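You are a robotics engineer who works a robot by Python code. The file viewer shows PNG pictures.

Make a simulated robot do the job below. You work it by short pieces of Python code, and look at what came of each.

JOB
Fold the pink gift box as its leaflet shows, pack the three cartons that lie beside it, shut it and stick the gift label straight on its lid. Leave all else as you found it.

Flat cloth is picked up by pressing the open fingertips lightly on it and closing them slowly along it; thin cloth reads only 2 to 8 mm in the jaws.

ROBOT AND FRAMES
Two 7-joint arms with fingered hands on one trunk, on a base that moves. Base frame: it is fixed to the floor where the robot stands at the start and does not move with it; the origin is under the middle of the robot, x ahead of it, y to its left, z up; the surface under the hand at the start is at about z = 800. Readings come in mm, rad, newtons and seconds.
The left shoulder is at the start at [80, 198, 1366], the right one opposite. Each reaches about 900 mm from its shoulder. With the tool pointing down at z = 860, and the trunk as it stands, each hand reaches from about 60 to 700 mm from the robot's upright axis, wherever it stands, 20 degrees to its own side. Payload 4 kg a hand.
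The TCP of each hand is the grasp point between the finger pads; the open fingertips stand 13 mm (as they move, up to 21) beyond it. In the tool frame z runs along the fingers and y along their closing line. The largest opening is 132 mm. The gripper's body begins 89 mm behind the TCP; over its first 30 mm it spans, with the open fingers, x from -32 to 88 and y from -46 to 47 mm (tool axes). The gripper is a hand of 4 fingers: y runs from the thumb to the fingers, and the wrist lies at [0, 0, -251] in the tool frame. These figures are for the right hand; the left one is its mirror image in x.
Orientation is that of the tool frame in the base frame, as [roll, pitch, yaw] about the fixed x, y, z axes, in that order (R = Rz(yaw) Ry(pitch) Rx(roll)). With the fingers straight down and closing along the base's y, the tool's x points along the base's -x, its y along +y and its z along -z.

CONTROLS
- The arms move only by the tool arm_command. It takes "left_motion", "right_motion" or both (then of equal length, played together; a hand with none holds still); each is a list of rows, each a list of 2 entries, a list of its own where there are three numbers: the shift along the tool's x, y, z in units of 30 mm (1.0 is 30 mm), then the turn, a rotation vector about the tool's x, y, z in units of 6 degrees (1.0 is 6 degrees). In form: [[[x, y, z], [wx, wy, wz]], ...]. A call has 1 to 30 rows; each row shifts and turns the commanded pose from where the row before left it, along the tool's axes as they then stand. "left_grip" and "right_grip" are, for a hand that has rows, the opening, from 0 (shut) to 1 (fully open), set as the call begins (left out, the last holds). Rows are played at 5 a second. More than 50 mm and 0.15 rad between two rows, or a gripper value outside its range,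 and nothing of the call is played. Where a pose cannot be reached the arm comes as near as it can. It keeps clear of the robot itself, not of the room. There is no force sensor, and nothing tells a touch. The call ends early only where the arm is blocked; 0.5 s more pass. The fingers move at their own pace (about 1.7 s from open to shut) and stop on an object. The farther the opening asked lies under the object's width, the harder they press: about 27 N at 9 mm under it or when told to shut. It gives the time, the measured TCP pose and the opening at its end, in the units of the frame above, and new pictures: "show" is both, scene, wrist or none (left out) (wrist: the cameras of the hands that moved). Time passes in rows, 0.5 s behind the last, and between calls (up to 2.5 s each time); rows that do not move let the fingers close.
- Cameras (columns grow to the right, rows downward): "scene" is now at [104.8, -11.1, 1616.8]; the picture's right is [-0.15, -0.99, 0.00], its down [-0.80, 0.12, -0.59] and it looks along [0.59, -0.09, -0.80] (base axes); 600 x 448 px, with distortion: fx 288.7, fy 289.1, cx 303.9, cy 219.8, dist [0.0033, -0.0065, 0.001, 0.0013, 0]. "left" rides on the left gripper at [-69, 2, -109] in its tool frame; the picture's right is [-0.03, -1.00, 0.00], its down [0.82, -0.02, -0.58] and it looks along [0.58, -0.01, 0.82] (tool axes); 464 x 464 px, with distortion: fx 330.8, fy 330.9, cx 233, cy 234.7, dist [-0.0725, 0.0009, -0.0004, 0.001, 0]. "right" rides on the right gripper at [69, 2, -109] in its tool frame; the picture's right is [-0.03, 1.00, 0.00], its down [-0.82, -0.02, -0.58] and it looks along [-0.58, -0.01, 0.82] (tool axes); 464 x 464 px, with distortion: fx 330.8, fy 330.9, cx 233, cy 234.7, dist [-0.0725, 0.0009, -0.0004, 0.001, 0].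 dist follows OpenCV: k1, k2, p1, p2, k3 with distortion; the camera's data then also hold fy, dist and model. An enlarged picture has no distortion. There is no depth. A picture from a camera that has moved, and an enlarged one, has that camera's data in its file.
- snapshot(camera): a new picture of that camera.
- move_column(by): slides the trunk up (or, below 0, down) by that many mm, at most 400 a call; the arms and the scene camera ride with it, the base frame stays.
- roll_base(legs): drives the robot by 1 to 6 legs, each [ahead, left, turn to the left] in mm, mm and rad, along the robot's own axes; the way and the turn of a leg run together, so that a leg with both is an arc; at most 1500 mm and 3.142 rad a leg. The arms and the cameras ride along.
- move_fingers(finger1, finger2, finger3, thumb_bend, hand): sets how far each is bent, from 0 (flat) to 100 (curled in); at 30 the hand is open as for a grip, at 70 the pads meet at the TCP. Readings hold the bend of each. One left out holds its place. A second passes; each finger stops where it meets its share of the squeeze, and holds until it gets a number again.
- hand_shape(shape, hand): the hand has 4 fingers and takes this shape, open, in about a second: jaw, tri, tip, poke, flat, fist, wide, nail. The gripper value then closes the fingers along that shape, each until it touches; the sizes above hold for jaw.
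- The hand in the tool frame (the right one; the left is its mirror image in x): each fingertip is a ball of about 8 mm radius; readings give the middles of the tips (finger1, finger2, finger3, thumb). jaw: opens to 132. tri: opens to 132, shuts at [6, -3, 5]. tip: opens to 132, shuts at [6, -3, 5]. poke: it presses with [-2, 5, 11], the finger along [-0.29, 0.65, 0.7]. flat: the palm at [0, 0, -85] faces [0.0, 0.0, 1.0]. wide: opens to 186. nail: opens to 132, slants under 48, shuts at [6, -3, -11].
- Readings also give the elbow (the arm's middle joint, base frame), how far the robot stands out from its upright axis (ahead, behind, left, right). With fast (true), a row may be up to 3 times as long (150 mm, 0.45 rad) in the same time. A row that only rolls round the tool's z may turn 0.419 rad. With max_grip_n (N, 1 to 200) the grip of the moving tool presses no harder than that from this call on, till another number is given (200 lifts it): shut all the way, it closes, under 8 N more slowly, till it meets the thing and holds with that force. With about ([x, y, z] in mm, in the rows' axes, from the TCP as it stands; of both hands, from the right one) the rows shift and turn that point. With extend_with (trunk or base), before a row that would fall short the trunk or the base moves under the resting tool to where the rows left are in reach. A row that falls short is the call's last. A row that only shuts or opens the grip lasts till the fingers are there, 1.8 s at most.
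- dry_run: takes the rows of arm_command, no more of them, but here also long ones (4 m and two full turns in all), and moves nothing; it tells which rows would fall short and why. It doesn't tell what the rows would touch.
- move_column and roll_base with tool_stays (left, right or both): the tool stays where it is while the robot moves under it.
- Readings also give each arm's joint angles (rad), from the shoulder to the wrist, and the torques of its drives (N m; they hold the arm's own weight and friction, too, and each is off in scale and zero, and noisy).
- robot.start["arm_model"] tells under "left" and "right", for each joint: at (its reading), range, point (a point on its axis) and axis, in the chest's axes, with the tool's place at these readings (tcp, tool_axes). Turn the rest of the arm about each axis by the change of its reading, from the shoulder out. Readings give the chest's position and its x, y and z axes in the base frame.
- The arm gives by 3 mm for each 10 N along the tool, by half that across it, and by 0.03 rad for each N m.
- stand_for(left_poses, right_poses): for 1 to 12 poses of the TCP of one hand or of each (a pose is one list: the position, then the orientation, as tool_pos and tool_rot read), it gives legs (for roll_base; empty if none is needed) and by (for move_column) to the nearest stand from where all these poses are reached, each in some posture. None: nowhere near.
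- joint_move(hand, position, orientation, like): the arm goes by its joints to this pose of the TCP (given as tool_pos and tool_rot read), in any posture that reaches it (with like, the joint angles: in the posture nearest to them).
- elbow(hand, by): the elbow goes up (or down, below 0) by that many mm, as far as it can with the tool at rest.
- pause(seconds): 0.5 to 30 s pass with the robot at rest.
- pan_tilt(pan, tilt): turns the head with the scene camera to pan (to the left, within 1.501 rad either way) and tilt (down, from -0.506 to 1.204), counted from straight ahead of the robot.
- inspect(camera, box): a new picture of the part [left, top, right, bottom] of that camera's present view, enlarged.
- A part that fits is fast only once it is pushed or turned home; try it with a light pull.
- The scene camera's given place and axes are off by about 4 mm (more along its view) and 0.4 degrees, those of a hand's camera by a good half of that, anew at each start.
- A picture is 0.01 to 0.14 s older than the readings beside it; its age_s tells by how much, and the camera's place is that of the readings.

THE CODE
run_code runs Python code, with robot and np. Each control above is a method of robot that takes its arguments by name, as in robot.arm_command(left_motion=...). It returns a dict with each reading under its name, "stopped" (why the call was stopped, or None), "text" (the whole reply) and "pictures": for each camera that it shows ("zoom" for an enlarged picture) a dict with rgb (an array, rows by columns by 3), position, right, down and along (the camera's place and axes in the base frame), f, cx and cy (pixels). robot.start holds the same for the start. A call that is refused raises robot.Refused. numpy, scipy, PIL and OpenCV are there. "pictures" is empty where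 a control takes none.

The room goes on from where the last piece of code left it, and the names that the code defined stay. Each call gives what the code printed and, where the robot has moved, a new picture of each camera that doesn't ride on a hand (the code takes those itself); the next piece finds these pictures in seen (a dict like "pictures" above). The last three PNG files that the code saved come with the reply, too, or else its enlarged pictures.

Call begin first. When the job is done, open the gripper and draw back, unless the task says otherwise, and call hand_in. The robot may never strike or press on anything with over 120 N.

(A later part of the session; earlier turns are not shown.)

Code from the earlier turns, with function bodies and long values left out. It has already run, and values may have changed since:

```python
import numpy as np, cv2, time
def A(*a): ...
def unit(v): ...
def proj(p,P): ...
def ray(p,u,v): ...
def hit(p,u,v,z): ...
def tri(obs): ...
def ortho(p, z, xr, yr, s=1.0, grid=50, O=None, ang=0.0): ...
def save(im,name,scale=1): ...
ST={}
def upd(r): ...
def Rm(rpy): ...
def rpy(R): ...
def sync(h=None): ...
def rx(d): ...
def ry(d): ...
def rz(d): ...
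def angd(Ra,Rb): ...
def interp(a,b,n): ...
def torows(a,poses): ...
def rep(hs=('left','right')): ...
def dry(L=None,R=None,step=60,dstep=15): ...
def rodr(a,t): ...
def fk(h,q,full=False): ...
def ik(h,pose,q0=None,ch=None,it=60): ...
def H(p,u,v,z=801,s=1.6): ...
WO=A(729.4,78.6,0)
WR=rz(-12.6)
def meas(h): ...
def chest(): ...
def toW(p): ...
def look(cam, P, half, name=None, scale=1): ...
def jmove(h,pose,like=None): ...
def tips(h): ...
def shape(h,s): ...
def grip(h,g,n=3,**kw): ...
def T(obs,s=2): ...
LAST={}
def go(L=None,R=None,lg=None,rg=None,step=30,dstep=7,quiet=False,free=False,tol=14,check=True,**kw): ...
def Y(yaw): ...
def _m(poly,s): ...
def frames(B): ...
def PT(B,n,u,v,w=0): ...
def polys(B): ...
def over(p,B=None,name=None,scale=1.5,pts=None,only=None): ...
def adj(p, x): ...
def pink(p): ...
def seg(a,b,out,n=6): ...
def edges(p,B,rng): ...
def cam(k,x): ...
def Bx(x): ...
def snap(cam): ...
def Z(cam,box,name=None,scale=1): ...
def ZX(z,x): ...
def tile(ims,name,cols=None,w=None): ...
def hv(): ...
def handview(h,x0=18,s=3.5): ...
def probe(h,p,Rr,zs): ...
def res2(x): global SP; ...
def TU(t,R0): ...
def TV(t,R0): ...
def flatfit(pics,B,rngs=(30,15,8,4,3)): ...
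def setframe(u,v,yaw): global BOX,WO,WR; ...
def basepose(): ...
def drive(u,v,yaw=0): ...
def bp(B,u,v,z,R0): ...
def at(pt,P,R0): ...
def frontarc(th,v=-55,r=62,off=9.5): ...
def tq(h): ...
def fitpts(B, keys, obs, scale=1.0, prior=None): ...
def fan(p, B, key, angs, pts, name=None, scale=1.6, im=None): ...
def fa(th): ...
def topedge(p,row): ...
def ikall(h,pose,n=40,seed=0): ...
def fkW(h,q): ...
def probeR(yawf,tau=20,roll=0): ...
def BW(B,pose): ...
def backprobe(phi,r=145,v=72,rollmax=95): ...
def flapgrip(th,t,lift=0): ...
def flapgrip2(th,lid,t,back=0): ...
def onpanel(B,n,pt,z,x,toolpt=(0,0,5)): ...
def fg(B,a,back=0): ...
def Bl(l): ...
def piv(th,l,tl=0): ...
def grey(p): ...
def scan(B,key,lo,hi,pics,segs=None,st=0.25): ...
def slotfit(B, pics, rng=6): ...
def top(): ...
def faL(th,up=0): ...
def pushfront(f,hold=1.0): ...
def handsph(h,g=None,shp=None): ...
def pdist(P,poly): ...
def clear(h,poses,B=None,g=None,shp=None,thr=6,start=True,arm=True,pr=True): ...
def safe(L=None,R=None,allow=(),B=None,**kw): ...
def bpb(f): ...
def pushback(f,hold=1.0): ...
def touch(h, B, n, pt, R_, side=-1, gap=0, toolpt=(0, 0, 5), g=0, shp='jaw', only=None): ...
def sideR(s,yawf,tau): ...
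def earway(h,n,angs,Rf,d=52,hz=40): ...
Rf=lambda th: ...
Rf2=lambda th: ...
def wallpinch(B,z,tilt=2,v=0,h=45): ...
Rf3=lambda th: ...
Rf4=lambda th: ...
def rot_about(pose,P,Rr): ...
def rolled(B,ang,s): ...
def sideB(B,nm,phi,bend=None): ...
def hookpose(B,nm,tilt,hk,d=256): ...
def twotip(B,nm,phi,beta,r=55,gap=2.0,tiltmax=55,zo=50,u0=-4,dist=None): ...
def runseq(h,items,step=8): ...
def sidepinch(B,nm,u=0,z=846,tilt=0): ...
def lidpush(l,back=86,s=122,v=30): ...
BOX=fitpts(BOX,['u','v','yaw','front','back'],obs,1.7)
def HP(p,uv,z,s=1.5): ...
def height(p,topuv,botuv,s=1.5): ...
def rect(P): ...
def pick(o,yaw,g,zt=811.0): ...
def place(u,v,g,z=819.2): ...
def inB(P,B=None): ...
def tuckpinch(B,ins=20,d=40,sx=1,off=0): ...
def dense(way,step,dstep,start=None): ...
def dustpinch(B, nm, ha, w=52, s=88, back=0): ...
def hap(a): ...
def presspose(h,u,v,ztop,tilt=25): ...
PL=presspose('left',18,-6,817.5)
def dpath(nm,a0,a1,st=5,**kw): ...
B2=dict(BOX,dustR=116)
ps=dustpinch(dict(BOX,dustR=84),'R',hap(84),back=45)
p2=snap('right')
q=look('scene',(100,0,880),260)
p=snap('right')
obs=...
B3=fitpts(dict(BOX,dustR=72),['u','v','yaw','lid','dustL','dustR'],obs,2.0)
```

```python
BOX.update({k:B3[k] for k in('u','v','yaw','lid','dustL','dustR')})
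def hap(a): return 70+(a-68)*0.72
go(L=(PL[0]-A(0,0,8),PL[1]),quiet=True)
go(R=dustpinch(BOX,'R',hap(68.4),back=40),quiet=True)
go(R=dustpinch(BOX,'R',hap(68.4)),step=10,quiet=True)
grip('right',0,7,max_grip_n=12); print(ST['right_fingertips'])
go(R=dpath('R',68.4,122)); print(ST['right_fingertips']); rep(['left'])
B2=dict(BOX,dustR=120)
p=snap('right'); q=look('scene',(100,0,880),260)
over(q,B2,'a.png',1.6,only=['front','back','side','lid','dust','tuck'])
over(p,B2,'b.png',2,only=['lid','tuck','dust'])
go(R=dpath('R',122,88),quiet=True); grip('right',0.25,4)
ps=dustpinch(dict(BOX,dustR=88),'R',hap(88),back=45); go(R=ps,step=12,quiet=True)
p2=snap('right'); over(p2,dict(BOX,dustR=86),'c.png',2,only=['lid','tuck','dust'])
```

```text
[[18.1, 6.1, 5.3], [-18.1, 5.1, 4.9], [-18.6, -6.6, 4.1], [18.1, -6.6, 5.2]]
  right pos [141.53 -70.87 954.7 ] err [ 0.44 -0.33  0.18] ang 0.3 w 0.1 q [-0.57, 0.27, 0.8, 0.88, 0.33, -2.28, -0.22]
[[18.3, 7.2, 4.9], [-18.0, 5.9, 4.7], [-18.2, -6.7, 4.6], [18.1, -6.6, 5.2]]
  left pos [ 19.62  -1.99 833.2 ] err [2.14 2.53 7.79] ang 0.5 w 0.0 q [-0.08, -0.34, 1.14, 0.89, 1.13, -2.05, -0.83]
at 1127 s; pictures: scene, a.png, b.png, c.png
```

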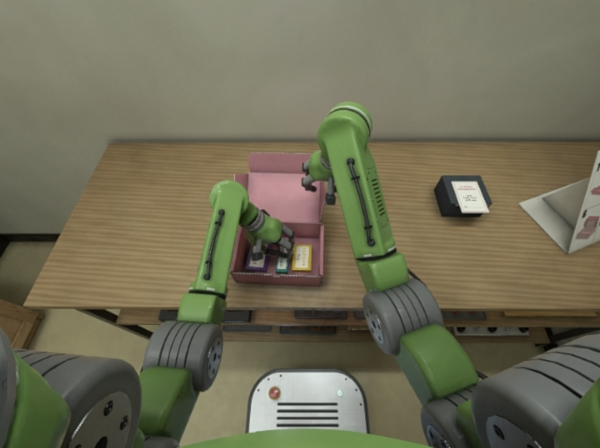

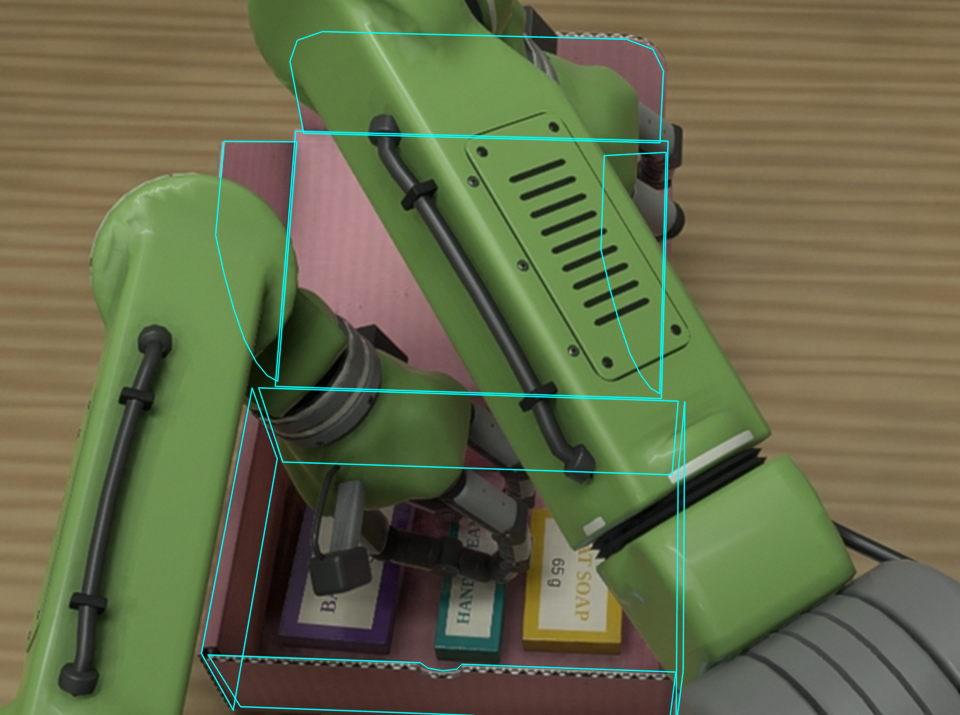

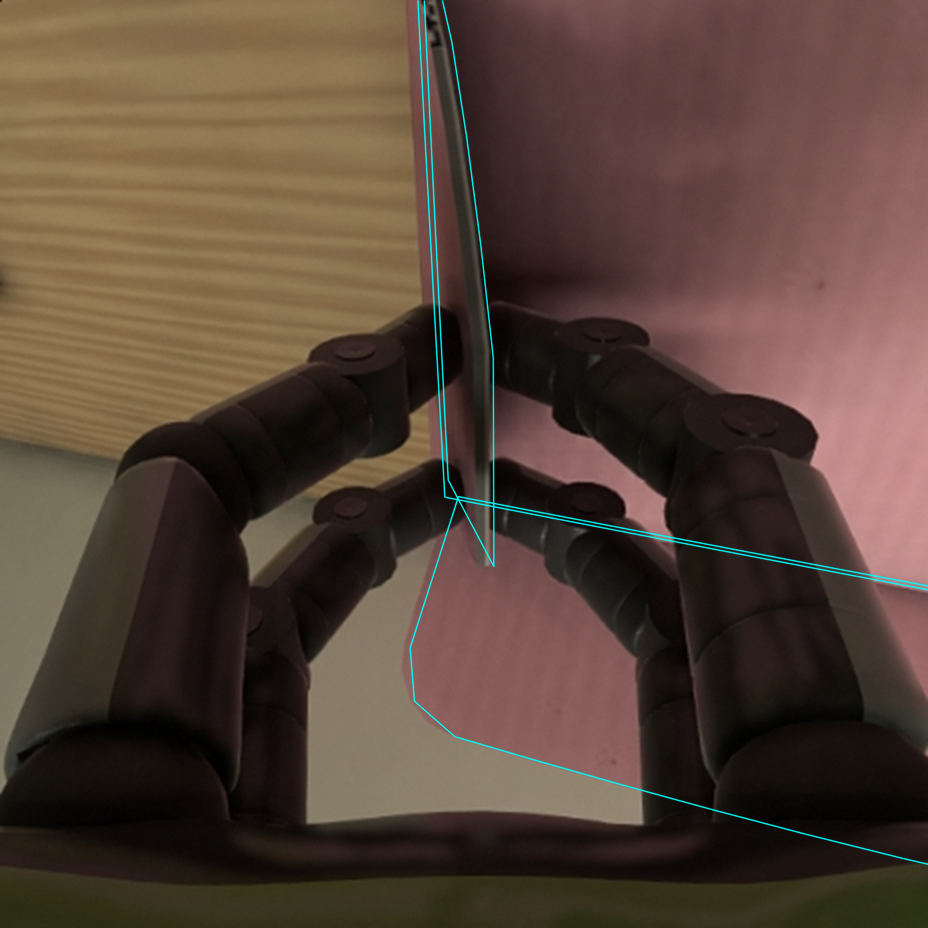

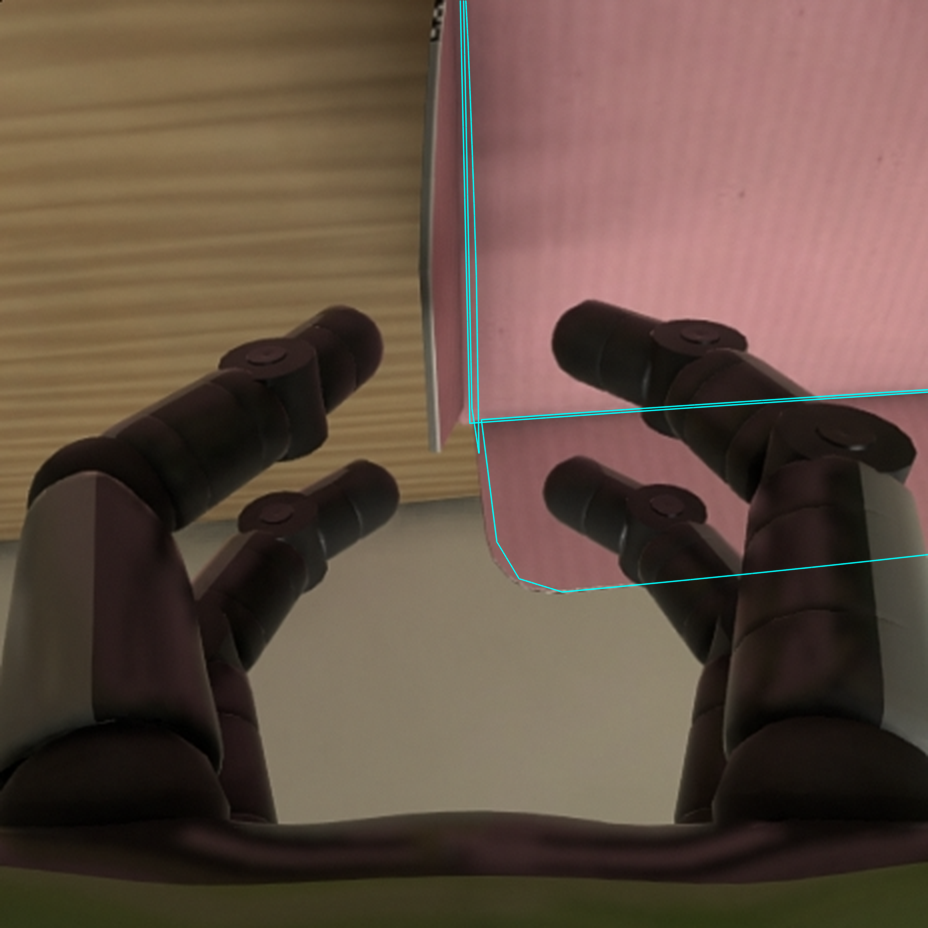

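```python
obs=[(p2,'lid',(296,-99),(476,424)),(p2,'dustR',(266,-169.5),(440,452)),(p2,'dustR',(216,-169.5),(428,270)),(p2,'lid',(200,-103.5),(461,150))][:3]
B3=fitpts(dict(BOX,dustR=78),['v','lid','dustR'],obs,2.0)
over(p2,B3,'a.png',2,only=['lid','tuck','dust'])
z=look('right',PT(B3,'dustR',250,-140),70); over(z,B3,'b.png',2,only=['lid','tuck','dust'])
```

```text
{'v': 8.0, 'lid': -66.0, 'dustR': 78.1} res [ 0.5  1.2 -0.5  1.   0.4  1.4]
at 1127 s; pictures: a.png, b.png
```

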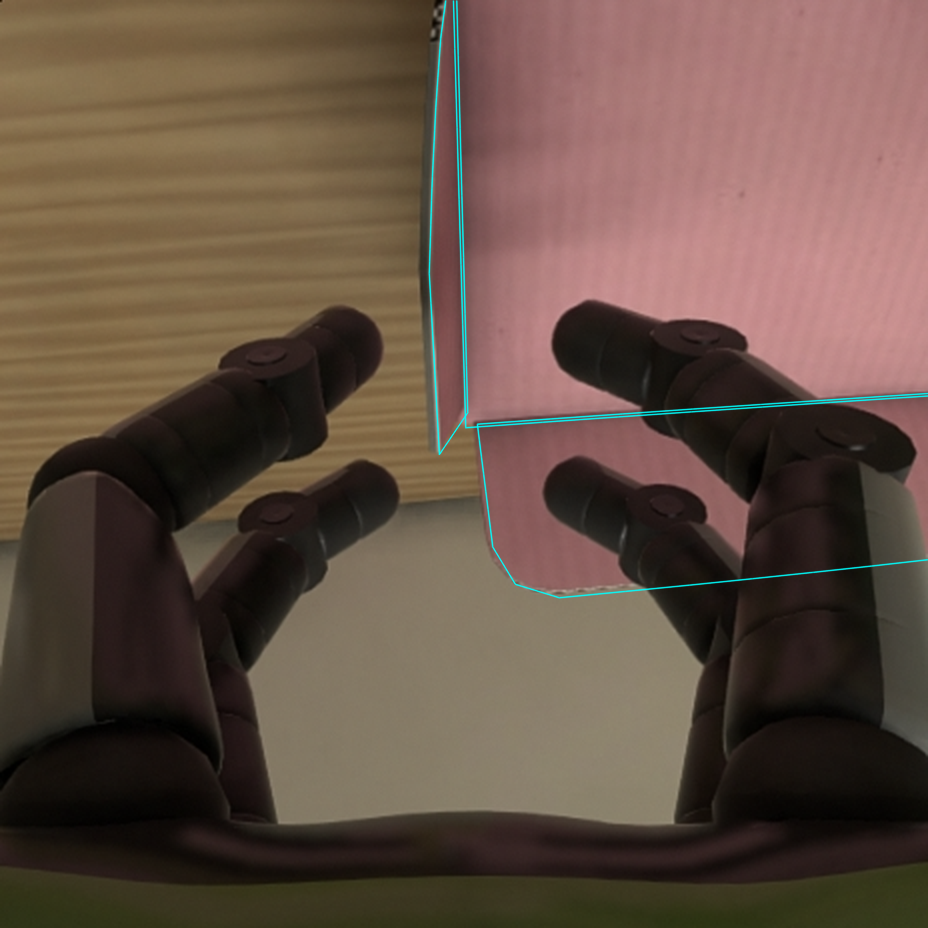

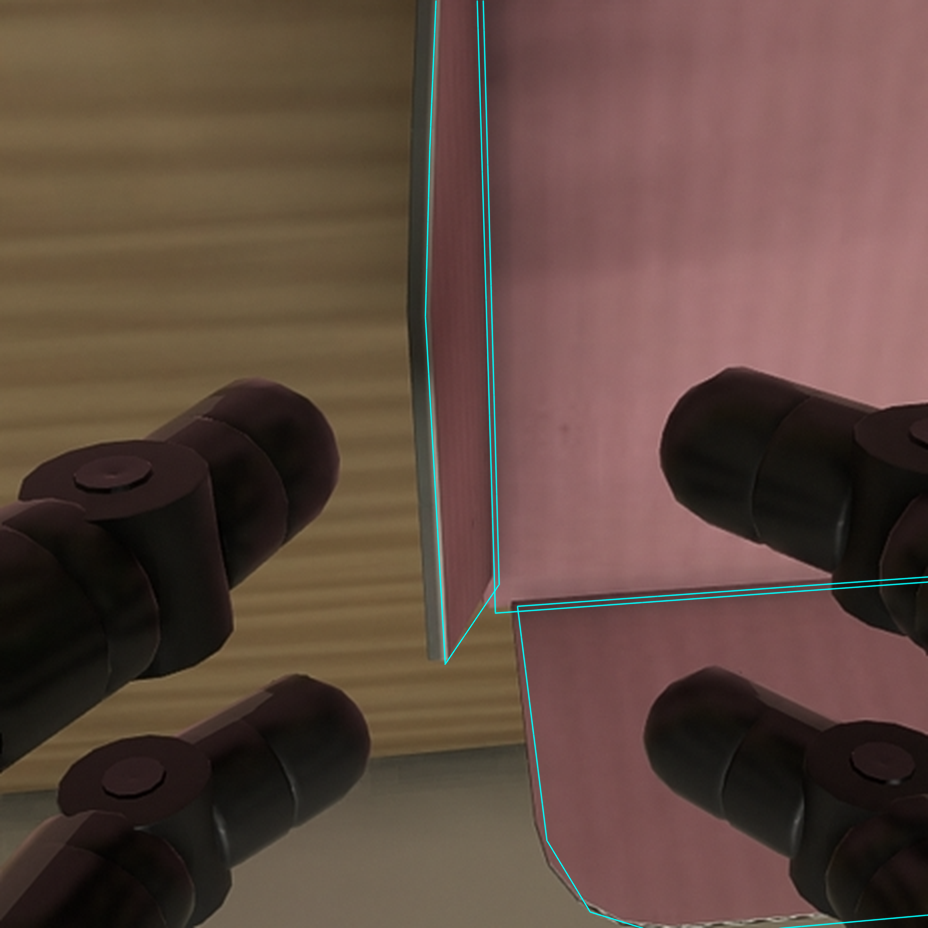

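```python
BOX.update({k:B3[k] for k in('v','lid','dustR')})
def hap(a): return 76+(a-78)*(108-76)/(134-78.)
go(R=dustpinch(BOX,'R',hap(78),back=40),quiet=True)
go(R=dustpinch(BOX,'R',hap(78)),step=10,quiet=True)
grip('right',0,7,max_grip_n=12)
go(R=dpath('R',78,135)); print(ST['right_fingertips'])
B2=dict(BOX,dustR=134)
p=snap('right'); over(p,B2,'b.png',2,only=['lid','tuck','dust'])
go(R=dpath('R',135,89),quiet=True); grip('right',0.25,4)
ps=dustpinch(dict(BOX,dustR=88),'R',hap(88),back=45); go(R=ps,step=12,quiet=True)
p2=snap('right'); over(p2,dict(BOX,dustR=87),'c.png',2,only=['lid','tuck','dust'])
```

```text
right pos [142.55 -66.07 949.9 ] err [-0.07 -2.79  0.78] ang 0.4 w 0.1 q [-0.58, 0.26, 0.81, 0.85, 0.29, -2.23, -0.23]
[[17.9, 8.7, 5.2], [-17.9, 9.4, 4.9], [-17.6, -4.9, 4.1], [19.0, -5.0, 4.4]]
at 1141 s; pictures: scene, b.png, c.png
```

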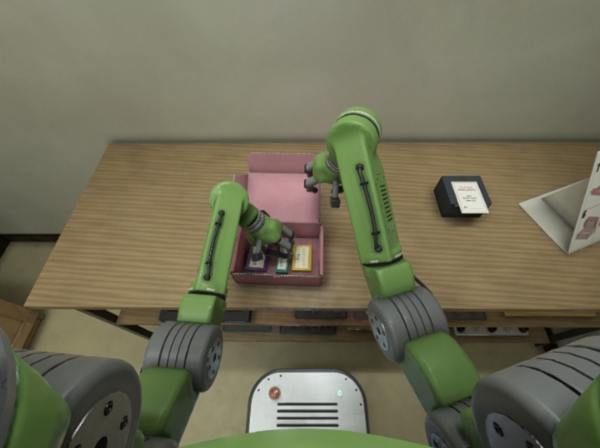

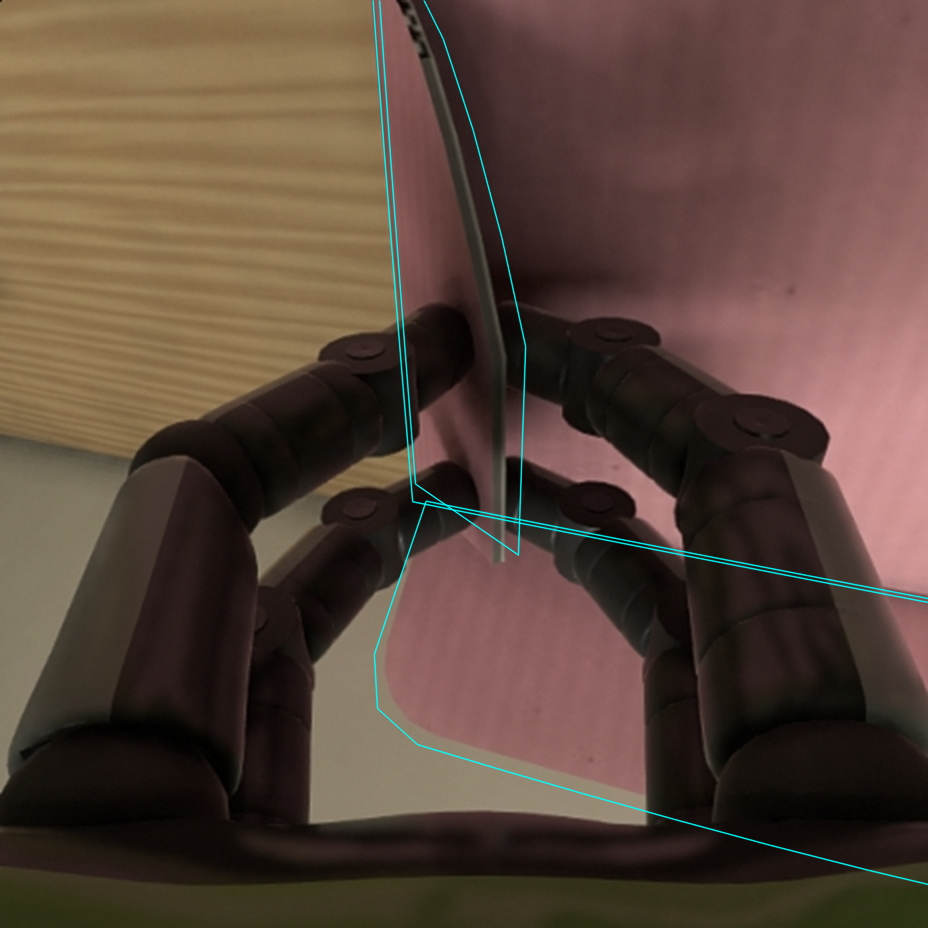

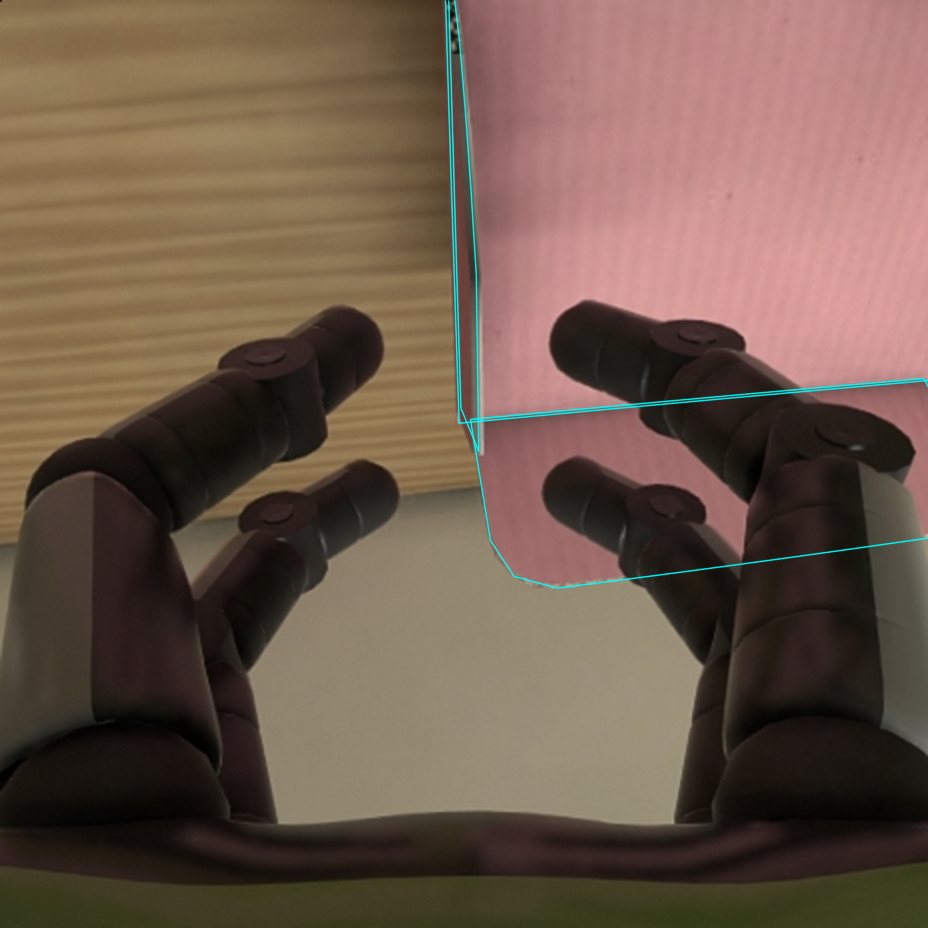

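```python
BOX['dustR']=88
safe(R=[(ps[0]+A(-10,-20,15),ps[1]),(A(60,-230,1010),TV(20,Y(0)))],rg=0,max_grip_n=200,quiet=True)
go(L=(PL[0]+A(0,8,20),PL[1]),step=8,quiet=True)
safe(L=(PL[0]+A(0,40,110),PL[1]),step=20,quiet=True)
def hap(a): return 70+(a-70)*(110-70)/(134-70.)
preL=dustpinch(BOX,'L',hap(70),back=42)
safe(L=[(A(30,70,1010),TU(15,TV(-20,Y(180)))),(preL[0]+A(-30,0,25),preL[1]),preL],lg=0.25,step=20)
q=look('scene',(100,0,880),260); p=snap('left')
over(q,BOX,'a.png',2,only=['front','back','side','lid','dust','tuck'])
over(p,BOX,'b.png',2,only=['lid','tuck','dust'])
```

```text
left pos [131.31 141.14 996.4 ] err [-0.49  0.85 -0.14] ang 0.1 w 33.3 q [0.22, -0.16, 1.28, 0.96, 1.23, -2.22, -0.96]
at 1148 s; pictures: scene, a.png, b.png
```

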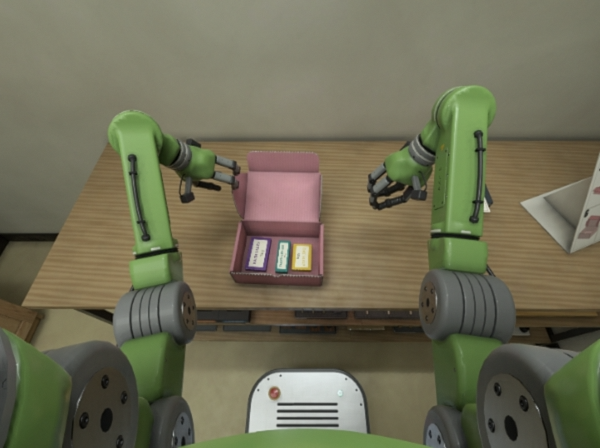

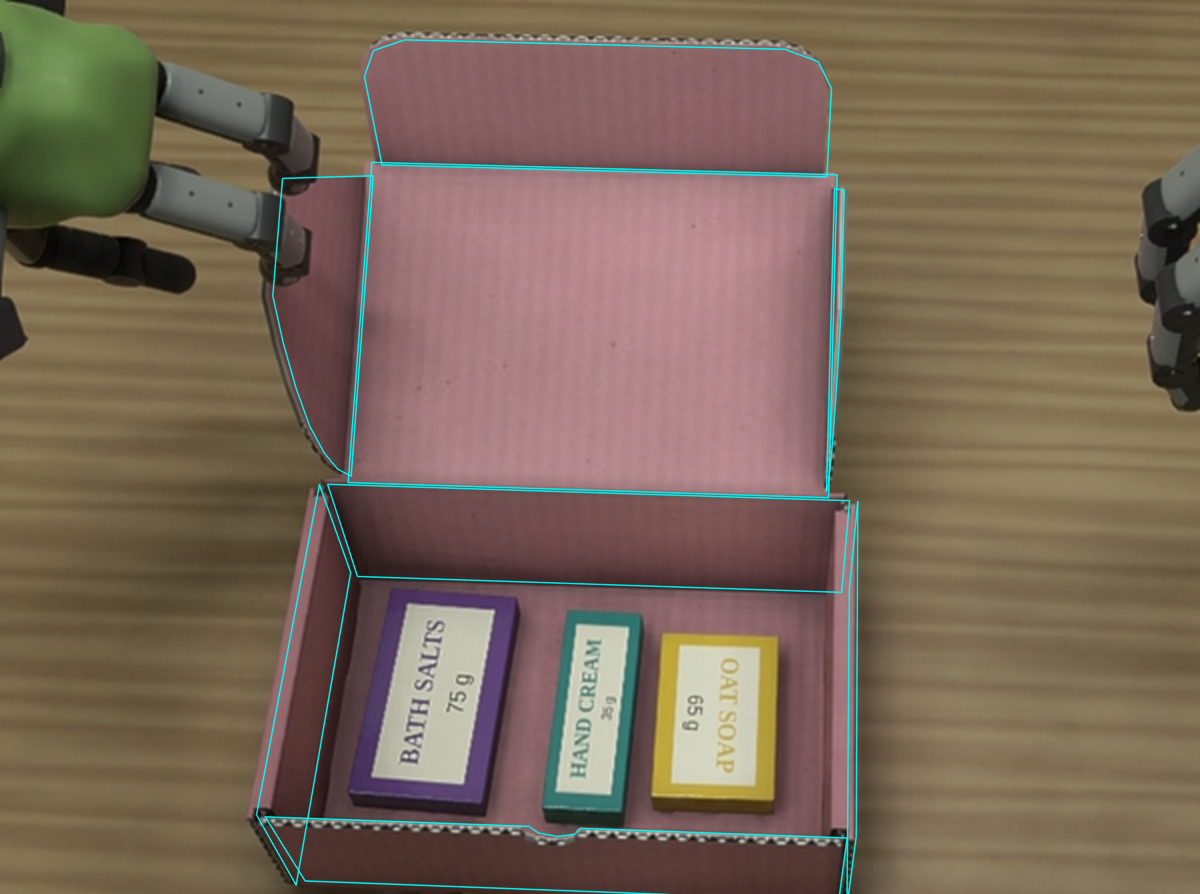

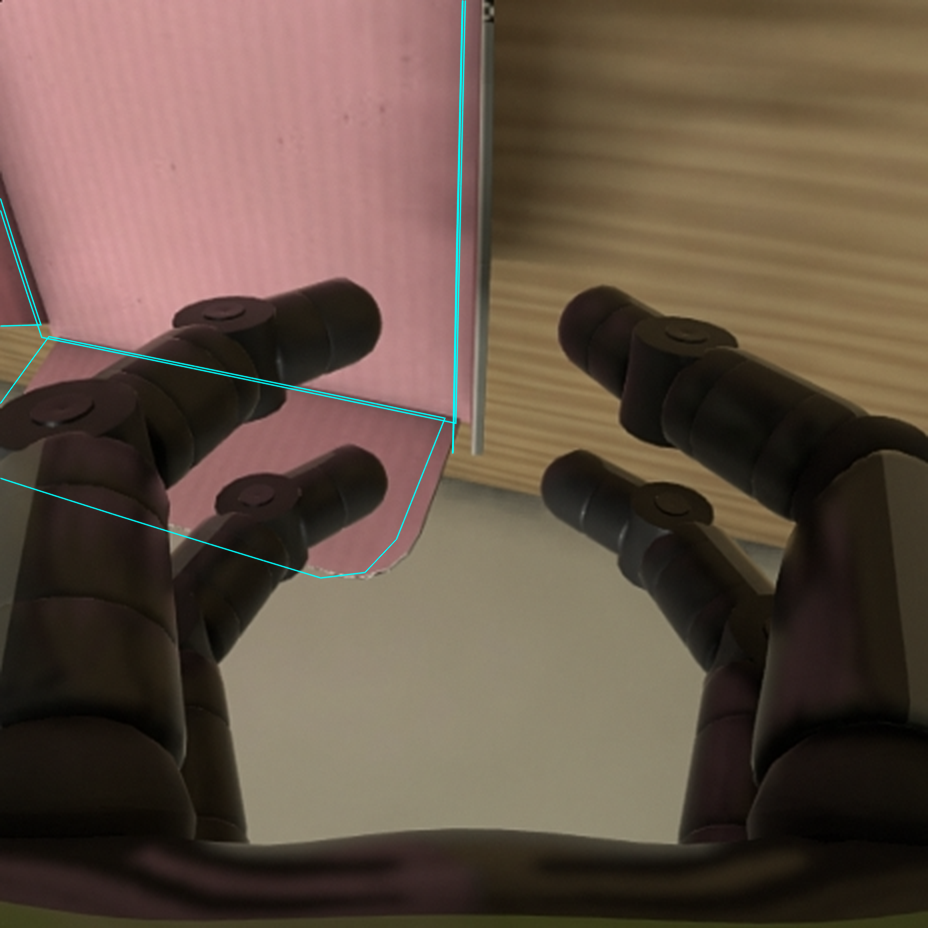

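```python
obs=[(p,'lid',(296,99),(455,421)),(p,'lid',(296,-99),(57,339)),(p,'dustL',(266,169.5),(472,453)),(p,'dustL',(216,169.5),(481,272))]
BL=fitpts(BOX,['v','lid','dustL'],obs,2.0)
print('cream',[inB(HP(q,uv,817.5,2))[:2] for uv in[(567,611),(642,614),(625,810),(543,807)]])
PR=presspose('right',15,-10,817.5)
safe(R=[(A(15,-150,960),TV(25,Y(0))),(PR[0]+A(0,-40,105),PR[1])],step=20)
safe(R=(PR[0]+A(0,-8,20),PR[1]),step=14,quiet=True)
go(R=PR,step=6,quiet=True); go(R=(PR[0]-A(0,0,7),PR[1]),step=3); print(ST['right_fingertips'])
p=snap('left'); over(p,BL,'b.png',1.5,only=['lid','tuck','dust'])
```

```text
{'v': 11.7, 'lid': -66.9, 'dustL': 68.6} res [ 0.2 -1.   0.3 -0.9  0.7  0.9 -0.6 -2.4]
cream [array([50.31, 11.09]), array([ 50.05, -22.7 ]), array([-43.94, -21.78]), array([-43.92,  12.91])]
  right pos [ 16.69 -38.46 937.3 ] err [-0.8  -0.99 -1.11] ang 0.4 w 0.2 q [-0.29, -0.36, 1.33, 0.98, 1.22, -2.23, -0.32]
  right pos [ 17.91   2.39 833.2 ] err [ 0.43 -0.15  6.79] ang 0.5 w 0.2 q [-0.38, -0.24, 1.02, 0.92, 0.98, -1.84, -0.55]
[[18.0, 6.9, 5.5], [-17.7, 5.8, 5.2], [-18.0, -3.1, 3.5], [19.4, -2.4, 4.1]]
at 1156 s; pictures: scene, b.png
```

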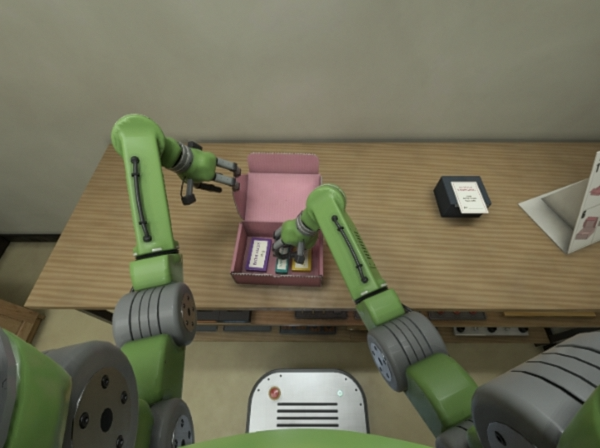

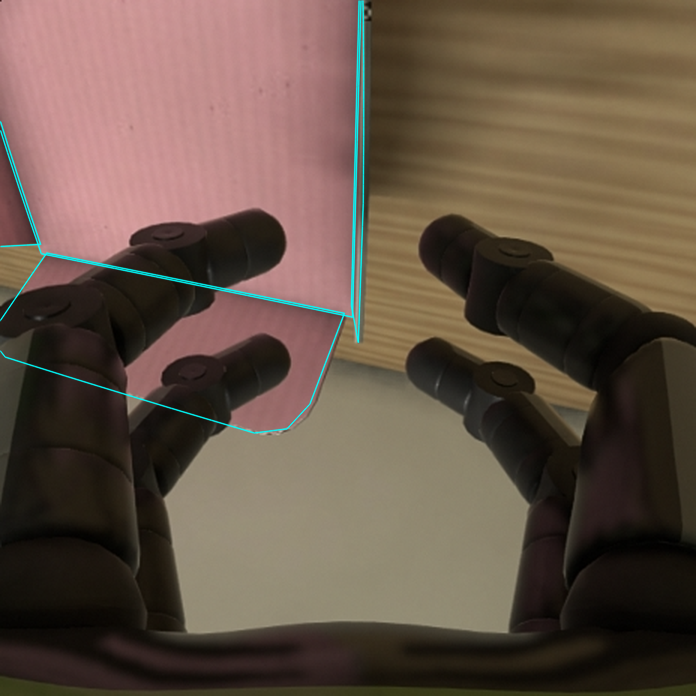

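```python
def dpath(nm,a0,a1,st=5,B=None,**kw):
    n=int(np.ceil(abs(a1-a0)/st)); return [dustpinch(dict(B or BOX,**{'dust'+nm:a}),nm,hap(a),**kw) for a in np.linspace(a0,a1,n+1)[1:]]
def hap(a): return 70+(a-70)*(107-70)/(134-70.)
go(L=dustpinch(BL,'L',hap(68.6),back=40),quiet=True)
go(L=dustpinch(BL,'L',hap(68.6)),step=10,quiet=True)
grip('left',0,7,max_grip_n=12); print(ST['left_fingertips'])
go(L=dpath('L',68.6,134,B=BL)); print(ST['left_fingertips'])
p=snap('left'); over(p,dict(BL,dustL=130),'b.png',2,only=['lid','tuck','dust'])
go(L=dpath('L',134,87,B=BL),quiet=True); grip('left',0.25,4)
ps=dustpinch(dict(BL,dustL=87),'L',hap(87),back=45); go(L=ps,step=12,quiet=True)
p2=snap('left'); over(p2,dict(BL,dustL=86),'c.png',2,only=['lid','tuck','dust'])
```

```text
[[-17.7, 6.7, 4.7], [17.8, 7.3, 5.0], [17.4, -6.1, 4.3], [-17.2, -6.2, 5.1]]
  left pos [149.88  73.78 951.9 ] err [0.72 2.23 3.27] ang 0.3 w 0.0 q [-0.3, -0.07, 1.12, 0.92, 0.3, -2.05, -0.67]
[[-17.7, 6.7, 4.7], [18.2, 7.7, 5.0], [17.4, -6.1, 4.3], [-17.2, -6.2, 5.1]]
at 1170 s; pictures: scene, b.png, c.png
```

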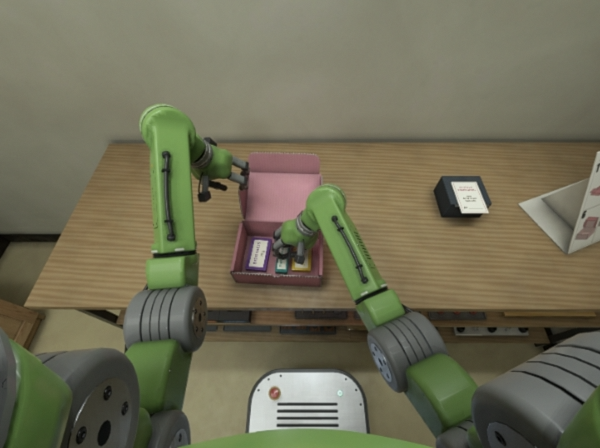

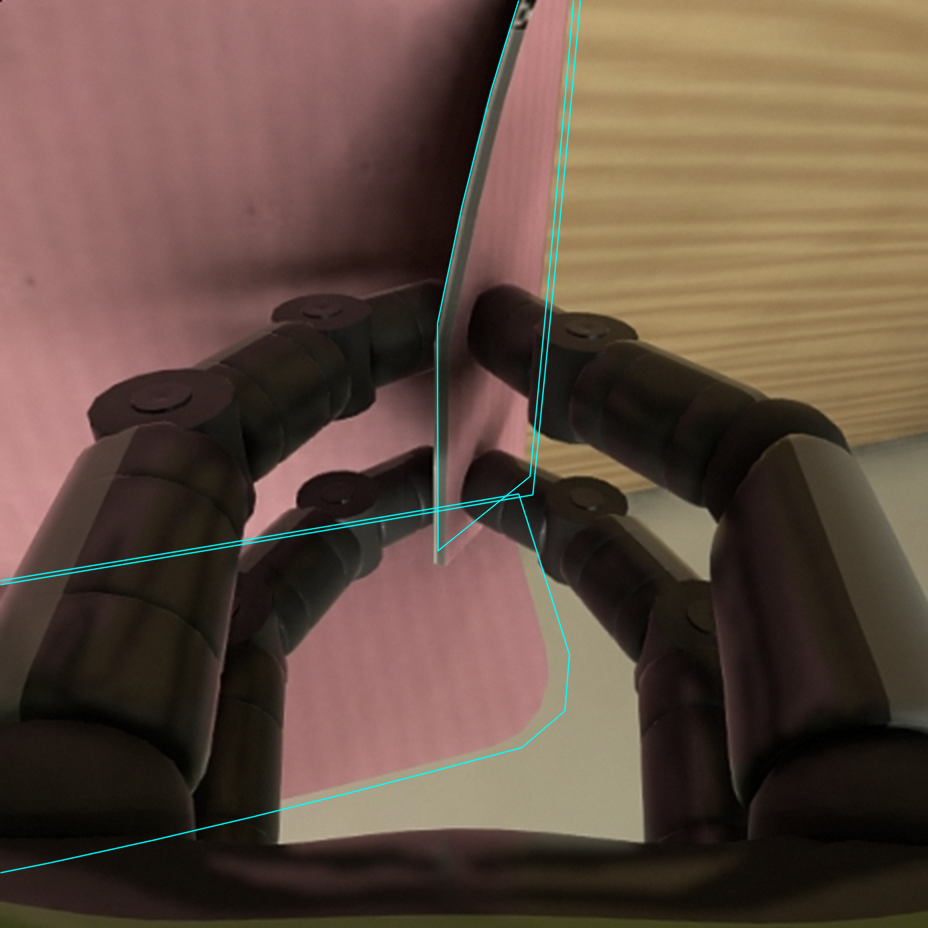

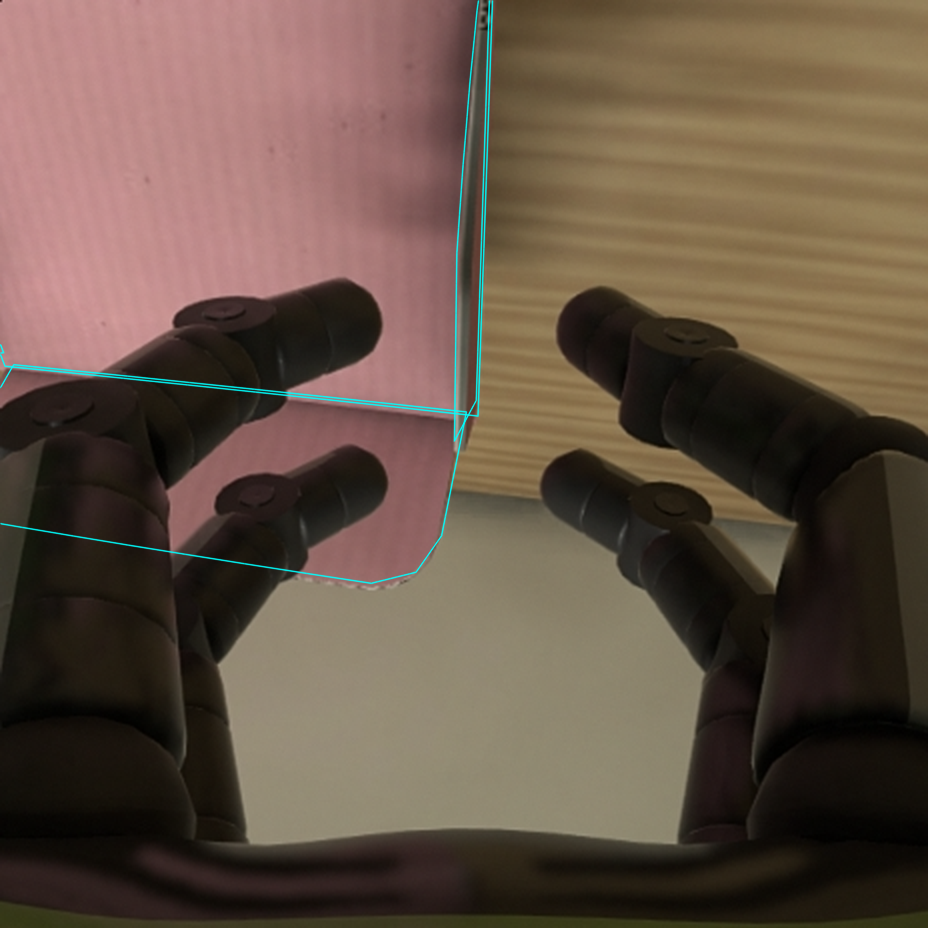

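```python
BOX['dustL']=85.5; BOX['v']=9.8; BOX['lid']=-66
R_=TU(24,Y(0)); S,N=handsph('right',0,'jaw'); low=((S[:,:3]@R_.T)[:,2]-S[:,3]); j=low.argmin(); c=R_@A(S[j,0],0,S[j,2])
PR2=BW(BOX,(A(-24-c[0],-7,817.5-low[j]),R_)); print(PR2[0],ik('right',PR2))
for l in(-66,0,10,15,20): clear('right',[PR2],[dict(BOX,lid=l)],g=0,thr=20)
def hook(l,s=122,v=80,gap=0,B=None):
    B2=dict(B or BOX,lid=l); Rr,t=frames(B2)['lid']; z=rz(B2['yaw'])@unit((0.28,-0.87,-0.40))
    R_=ZX(z,-Rr[:,2])
    return touch('left',B2,'lid',(151+s,v),R_,side=-1,gap=gap)
q=np.array(ST['left_joint angles'])
for l in(-66,-45,-20,0,15):
    ps=hook(l); q,e=ik('left',ps,q); print(l,ps[0],round(e,3),q); clear('left',[ps],[dict(BOX,lid=l)],g=0,thr=12)
```

```text
[ -7.17   3.22 837.39] (array([-0.8 , -0.4 ,  1.06,  1.1 ,  0.24, -1.78, -0.19]), 9.680027232047264e-06)
clear right {'floor': (15.3, 'tip0', '1/1'), 'front': (17.2, 'prox0', '1/1'), 'table': (17.8, 'tip0', '1/1')}
clear right {'floor': (15.3, 'tip0', '1/1'), 'front': (17.2, 'prox0', '1/1'), 'table': (17.8, 'tip0', '1/1')}
clear right {'floor': (15.3, 'tip0', '1/1'), 'front': (17.2, 'prox0', '1/1'), 'table': (17.8, 'tip0', '1/1')}
clear right {'floor': (15.3, 'tip0', '1/1'), 'front': (17.2, 'prox0', '1/1'), 'tuck': (19.1, 'box', '1/1'), 'table': (17.8, 'tip0', '1/1')}
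clear right {'floor': (15.3, 'tip0', '1/1'), 'front': (17.2, 'prox0', '1/1'), 'tuck': (7.9, 'box', '1/1'), 'table': (17.8, 'tip0', '1/1')}
-66 [213.34  85.25 880.34] 0.001 [ 0.31  0.84  0.19  0.11  1.71 -1.73 -0.31]
clear left {'lid': (0.0, 'prox3', '1/1'), 'tuck': (8.6, 'mid0', '1/1'), 'dustL': (0.1, 'prox3', '1/1')}
-45 [200.91  85.78 930.84] 0.0 [ 0.32  0.5   0.74  0.09  1.74 -1.84 -0.51]
clear left {'lid': (0.0, 'mid3', '1/1'), 'tuck': (5.3, 'mid0', '1/1'), 'dustL': (0.1, 'mid3', '1/1')}
-20 [162.3   87.43 978.51] 0.001 [ 0.35  0.16  1.12  0.23  1.81 -1.98 -0.75]
clear left {'lid': (0.0, 'mid3', '1/1'), 'tuck': (3.1, 'mid0', '1/1'), 'dustL': (0.1, 'mid3', '1/1')}
0 [ 119.66   89.25 1000.09] 0.0 [ 0.39 -0.09  1.33  0.38  1.87 -2.1  -0.96]
clear left {'lid': (0.0, 'mid3', '1/1'), 'tuck': (1.9, 'mid0', '1/1'), 'dustL': (0.1, 'mid3', '1/1')}
15 [  84.22   90.76 1005.02] 0.0 [ 0.42 -0.27  1.43  0.51  1.93 -2.17 -1.13]
clear left {'lid': (-0.0, 'mid3', '1/1'), 'tuck': (0.5, 'mid0', '1/1'), 'dustL': (0.4, 'mid3', '1/1')}
at 1170 s; pictures: none, as the robot has not moved
```

```python
grip('left',0,1,max_grip_n=200)
h0=hook(-66,s=108,v=78,gap=10); z=h0[1][:,2]
out0=(h0[0]-z*75+A(0,0,-22),h0[1])
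safe(L=[(ps_:=(A(110,190,1010),TU(10,TV(-30,Y(180))))),(out0[0]+A(-20,30,90),out0[1])],step=25,quiet=True)
go(R=(PR[0]+A(0,-4,22),PR[1]),step=8,quiet=True)
safe(R=(PR2[0]+A(0,0,22),PR2[1]),quiet=True)
go(R=PR2,step=6,quiet=True); go(R=(PR2[0]-A(0,0,7),PR2[1]),step=3)
safe(L=[(out0[0]+A(0,20,20),out0[1]),out0,(h0[0]-z*20+A(0,0,-8),h0[1]),h0],step=20)
q=look('scene',(100,30,880),300); over(q,BOX,'a.png',1.6,only=['front','back','side','lid','dust','tuck'])
p=snap('left'); over(p,BOX,'b.png',1.5,only=['lid','tuck','dust'])
```

```text
right pos [ -7.14   3.87 842.4 ] err [ 0.03  0.66 12.01] ang 0.4 w 0.2 q [-0.8, -0.46, 1.2, 0.98, 0.22, -1.72, -0.2]
  left pos [205.12  84.08 863.7 ] err [0.05 0.47 0.28] ang 0.1 w 0.0 q [0.32, 0.74, 0.28, 0.14, 1.71, -1.75, -0.28]
at 1185 s; pictures: scene, a.png, b.png
```

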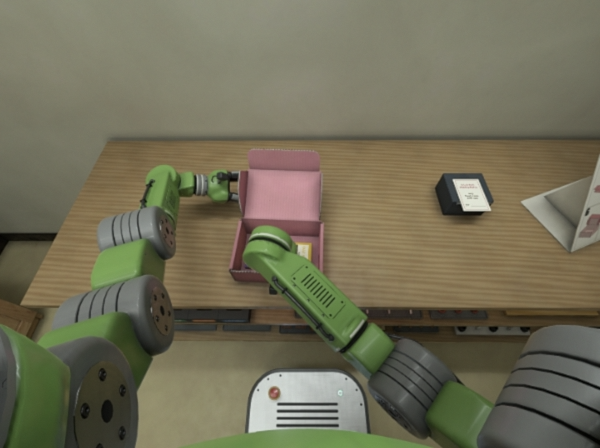

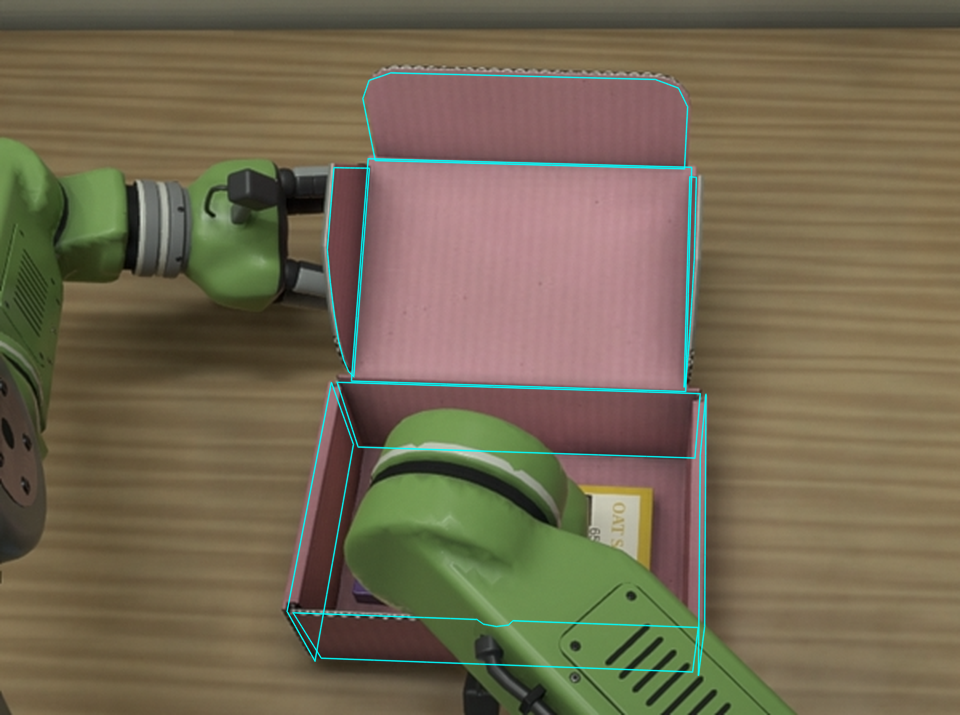

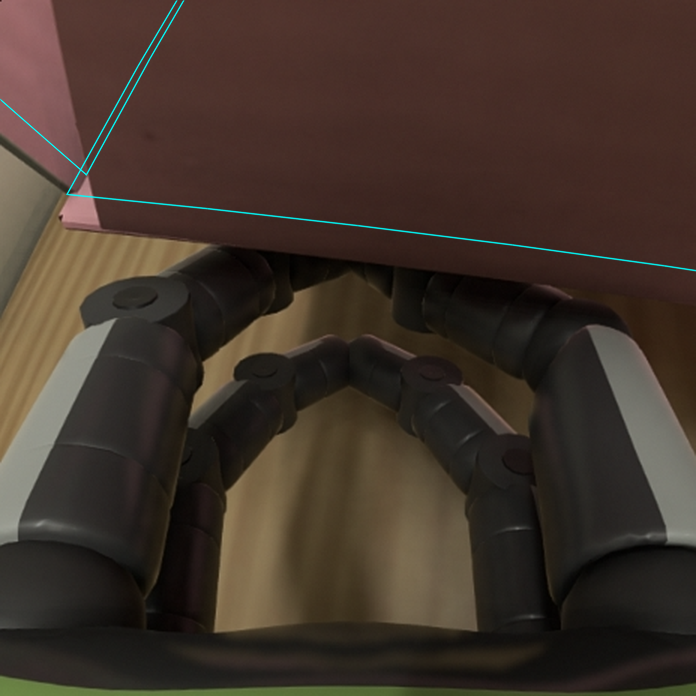

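```python
upd(robot.pause(seconds=0.5)); rep(); print(ST['right_fingertips'],tips('right'))
p=snap('right'); over(p,BOX,'a.png',1.5,only=['front','back','floor'])
```

```text
left pos [205.07  83.95 863.6 ] err [-0.    0.34  0.18] ang 0.1 w 0.0 q [0.32, 0.74, 0.28, 0.14, 1.71, -1.75, -0.28]
  right pos [ -8.24   3.66 843.  ] err [-1.07  0.45 12.61] ang 0.3 w 0.2 q [-0.8, -0.5, 1.31, 0.91, 0.22, -1.73, -0.2]
[[17.7, 5.7, 4.4], [-17.7, 5.8, 5.2], [-18.0, -3.1, 3.5], [19.4, -2.5, 3.8]] [[-22.36  10.07 831.83]
 [ 10.3    8.59 845.44]
 [  9.47  -0.28 847.08]
 [-24.54   1.96 831.66]]
at 1185 s; pictures: scene, a.png
```

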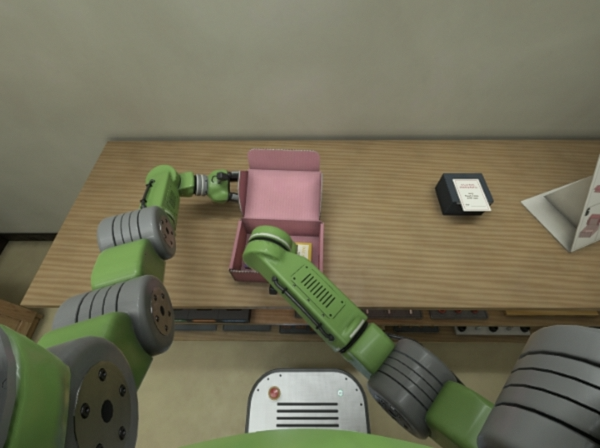

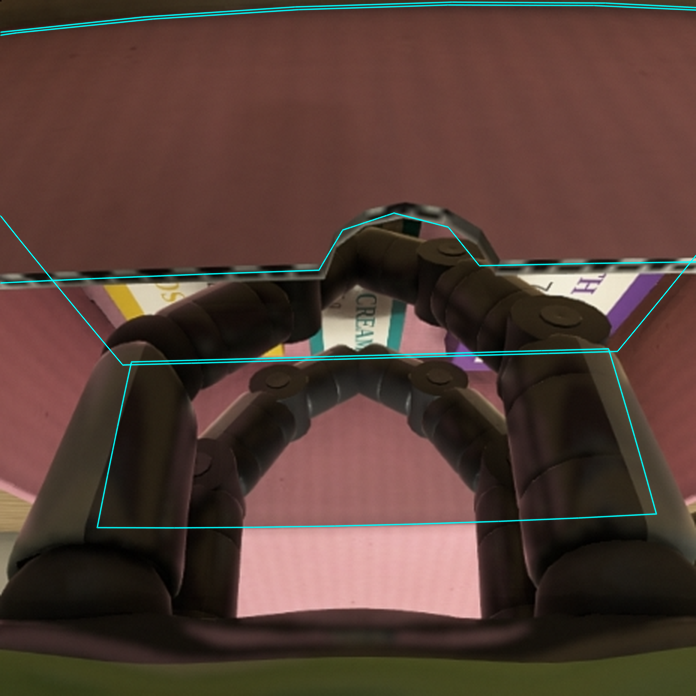

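```python
print(WR.T@(np.array(ST['right_elbow'])-WO),chest()[0],basepose())
print([ (k,ST[k]) for k in ST if 'torque' in k])
print(robot.dry_run(right_motion=[[[0,0,0.1],[0,0,0]]])['text'])
print(LAST['r']['text'])
```

```text
[-325.96 -213.37 1060.9 ] [-448.82  -62.31 1300.2 ] (np.float64(-450.08857216863805), np.float64(-64.84769688521845), np.float64(0.3022764716768229))
[('left_joint torques', [0.18, 16.26, 11.75, 5.38, 0.92, 0.2, 0.11]), ('right_joint torques', [-0.96, 0.11, 2.93, -0.28, 1.35, 0.42, 0.0])]
every row is in reach
right fingertips at the last pose, as now bent (base frame): [[684.0, 315.0, 818.0], [714.0, 302.0, 831.0], [710.0, 294.0, 832.0], [680.0, 308.0, 817.0]]
time_s: 1184.8
left_tool_pos: [921.6, 302.1, 863.7]
left_tool_rot: [2.388, 0.987, 0.623]
left_width: 0.0
left_shape: jaw
left_bend: [72.0, 71.0, 71.0, 71.0]
left_fingertips: [[-17.8, 4.2, 5.3], [18.3, 4.8, 5.1], [18.3, -4.7, 5.0], [-17.8, -4.9, 4.4]]
left_joint angles: [0.319, 0.742, 0.281, 0.14, 1.71, -1.751, -0.281]
left_joint torques: [0.54, 16.05, 11.97, 5.11, 0.92, 0.28, 0.05]
left_elbow: [678.6, 547.5, 1118.4]
right_tool_pos: [694.8, 304.7, 842.4]
right_tool_rot: [3.137, 0.417, 2.721]
right_width: 0.2
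right_shape: jaw
right_bend: [71.0, 71.0, 72.0, 70.0]
right_fingertips: [[17.7, 5.7, 4.4], [-17.7, 5.8, 5.2], [-18.0, -3.1, 3.5], [19.4, -2.5, 3.8]]
right_joint angles: [-0.798, -0.504, 1.312, 0.913, 0.222, -1.728, -0.197]
right_joint torques: [-0.76, -0.18, 2.89, -0.33, 1.42, 0.4, 0.01]
right_elbow: [318.7, 218.2, 1060.9]
left joints allow a turn about the tool's z of: [2.618, -3.316]
trunk travel left (down, up): [-726.0, 114.0]
robot x, y, heading: [257.1, 401.7, -0.367]
stands out: [699.0, 275.0, 418.0, 341.0]
chest position: [259.3, 403.6, 1300.3]
chest axes: [[0.9319, -0.3628, -0.0004], [0.3628, 0.9319, -0.0003], [0.0005, 0.0002, 1.0]]
head pan, tilt: [0.0, 1.0]
at 1185 s; pictures: scene
```

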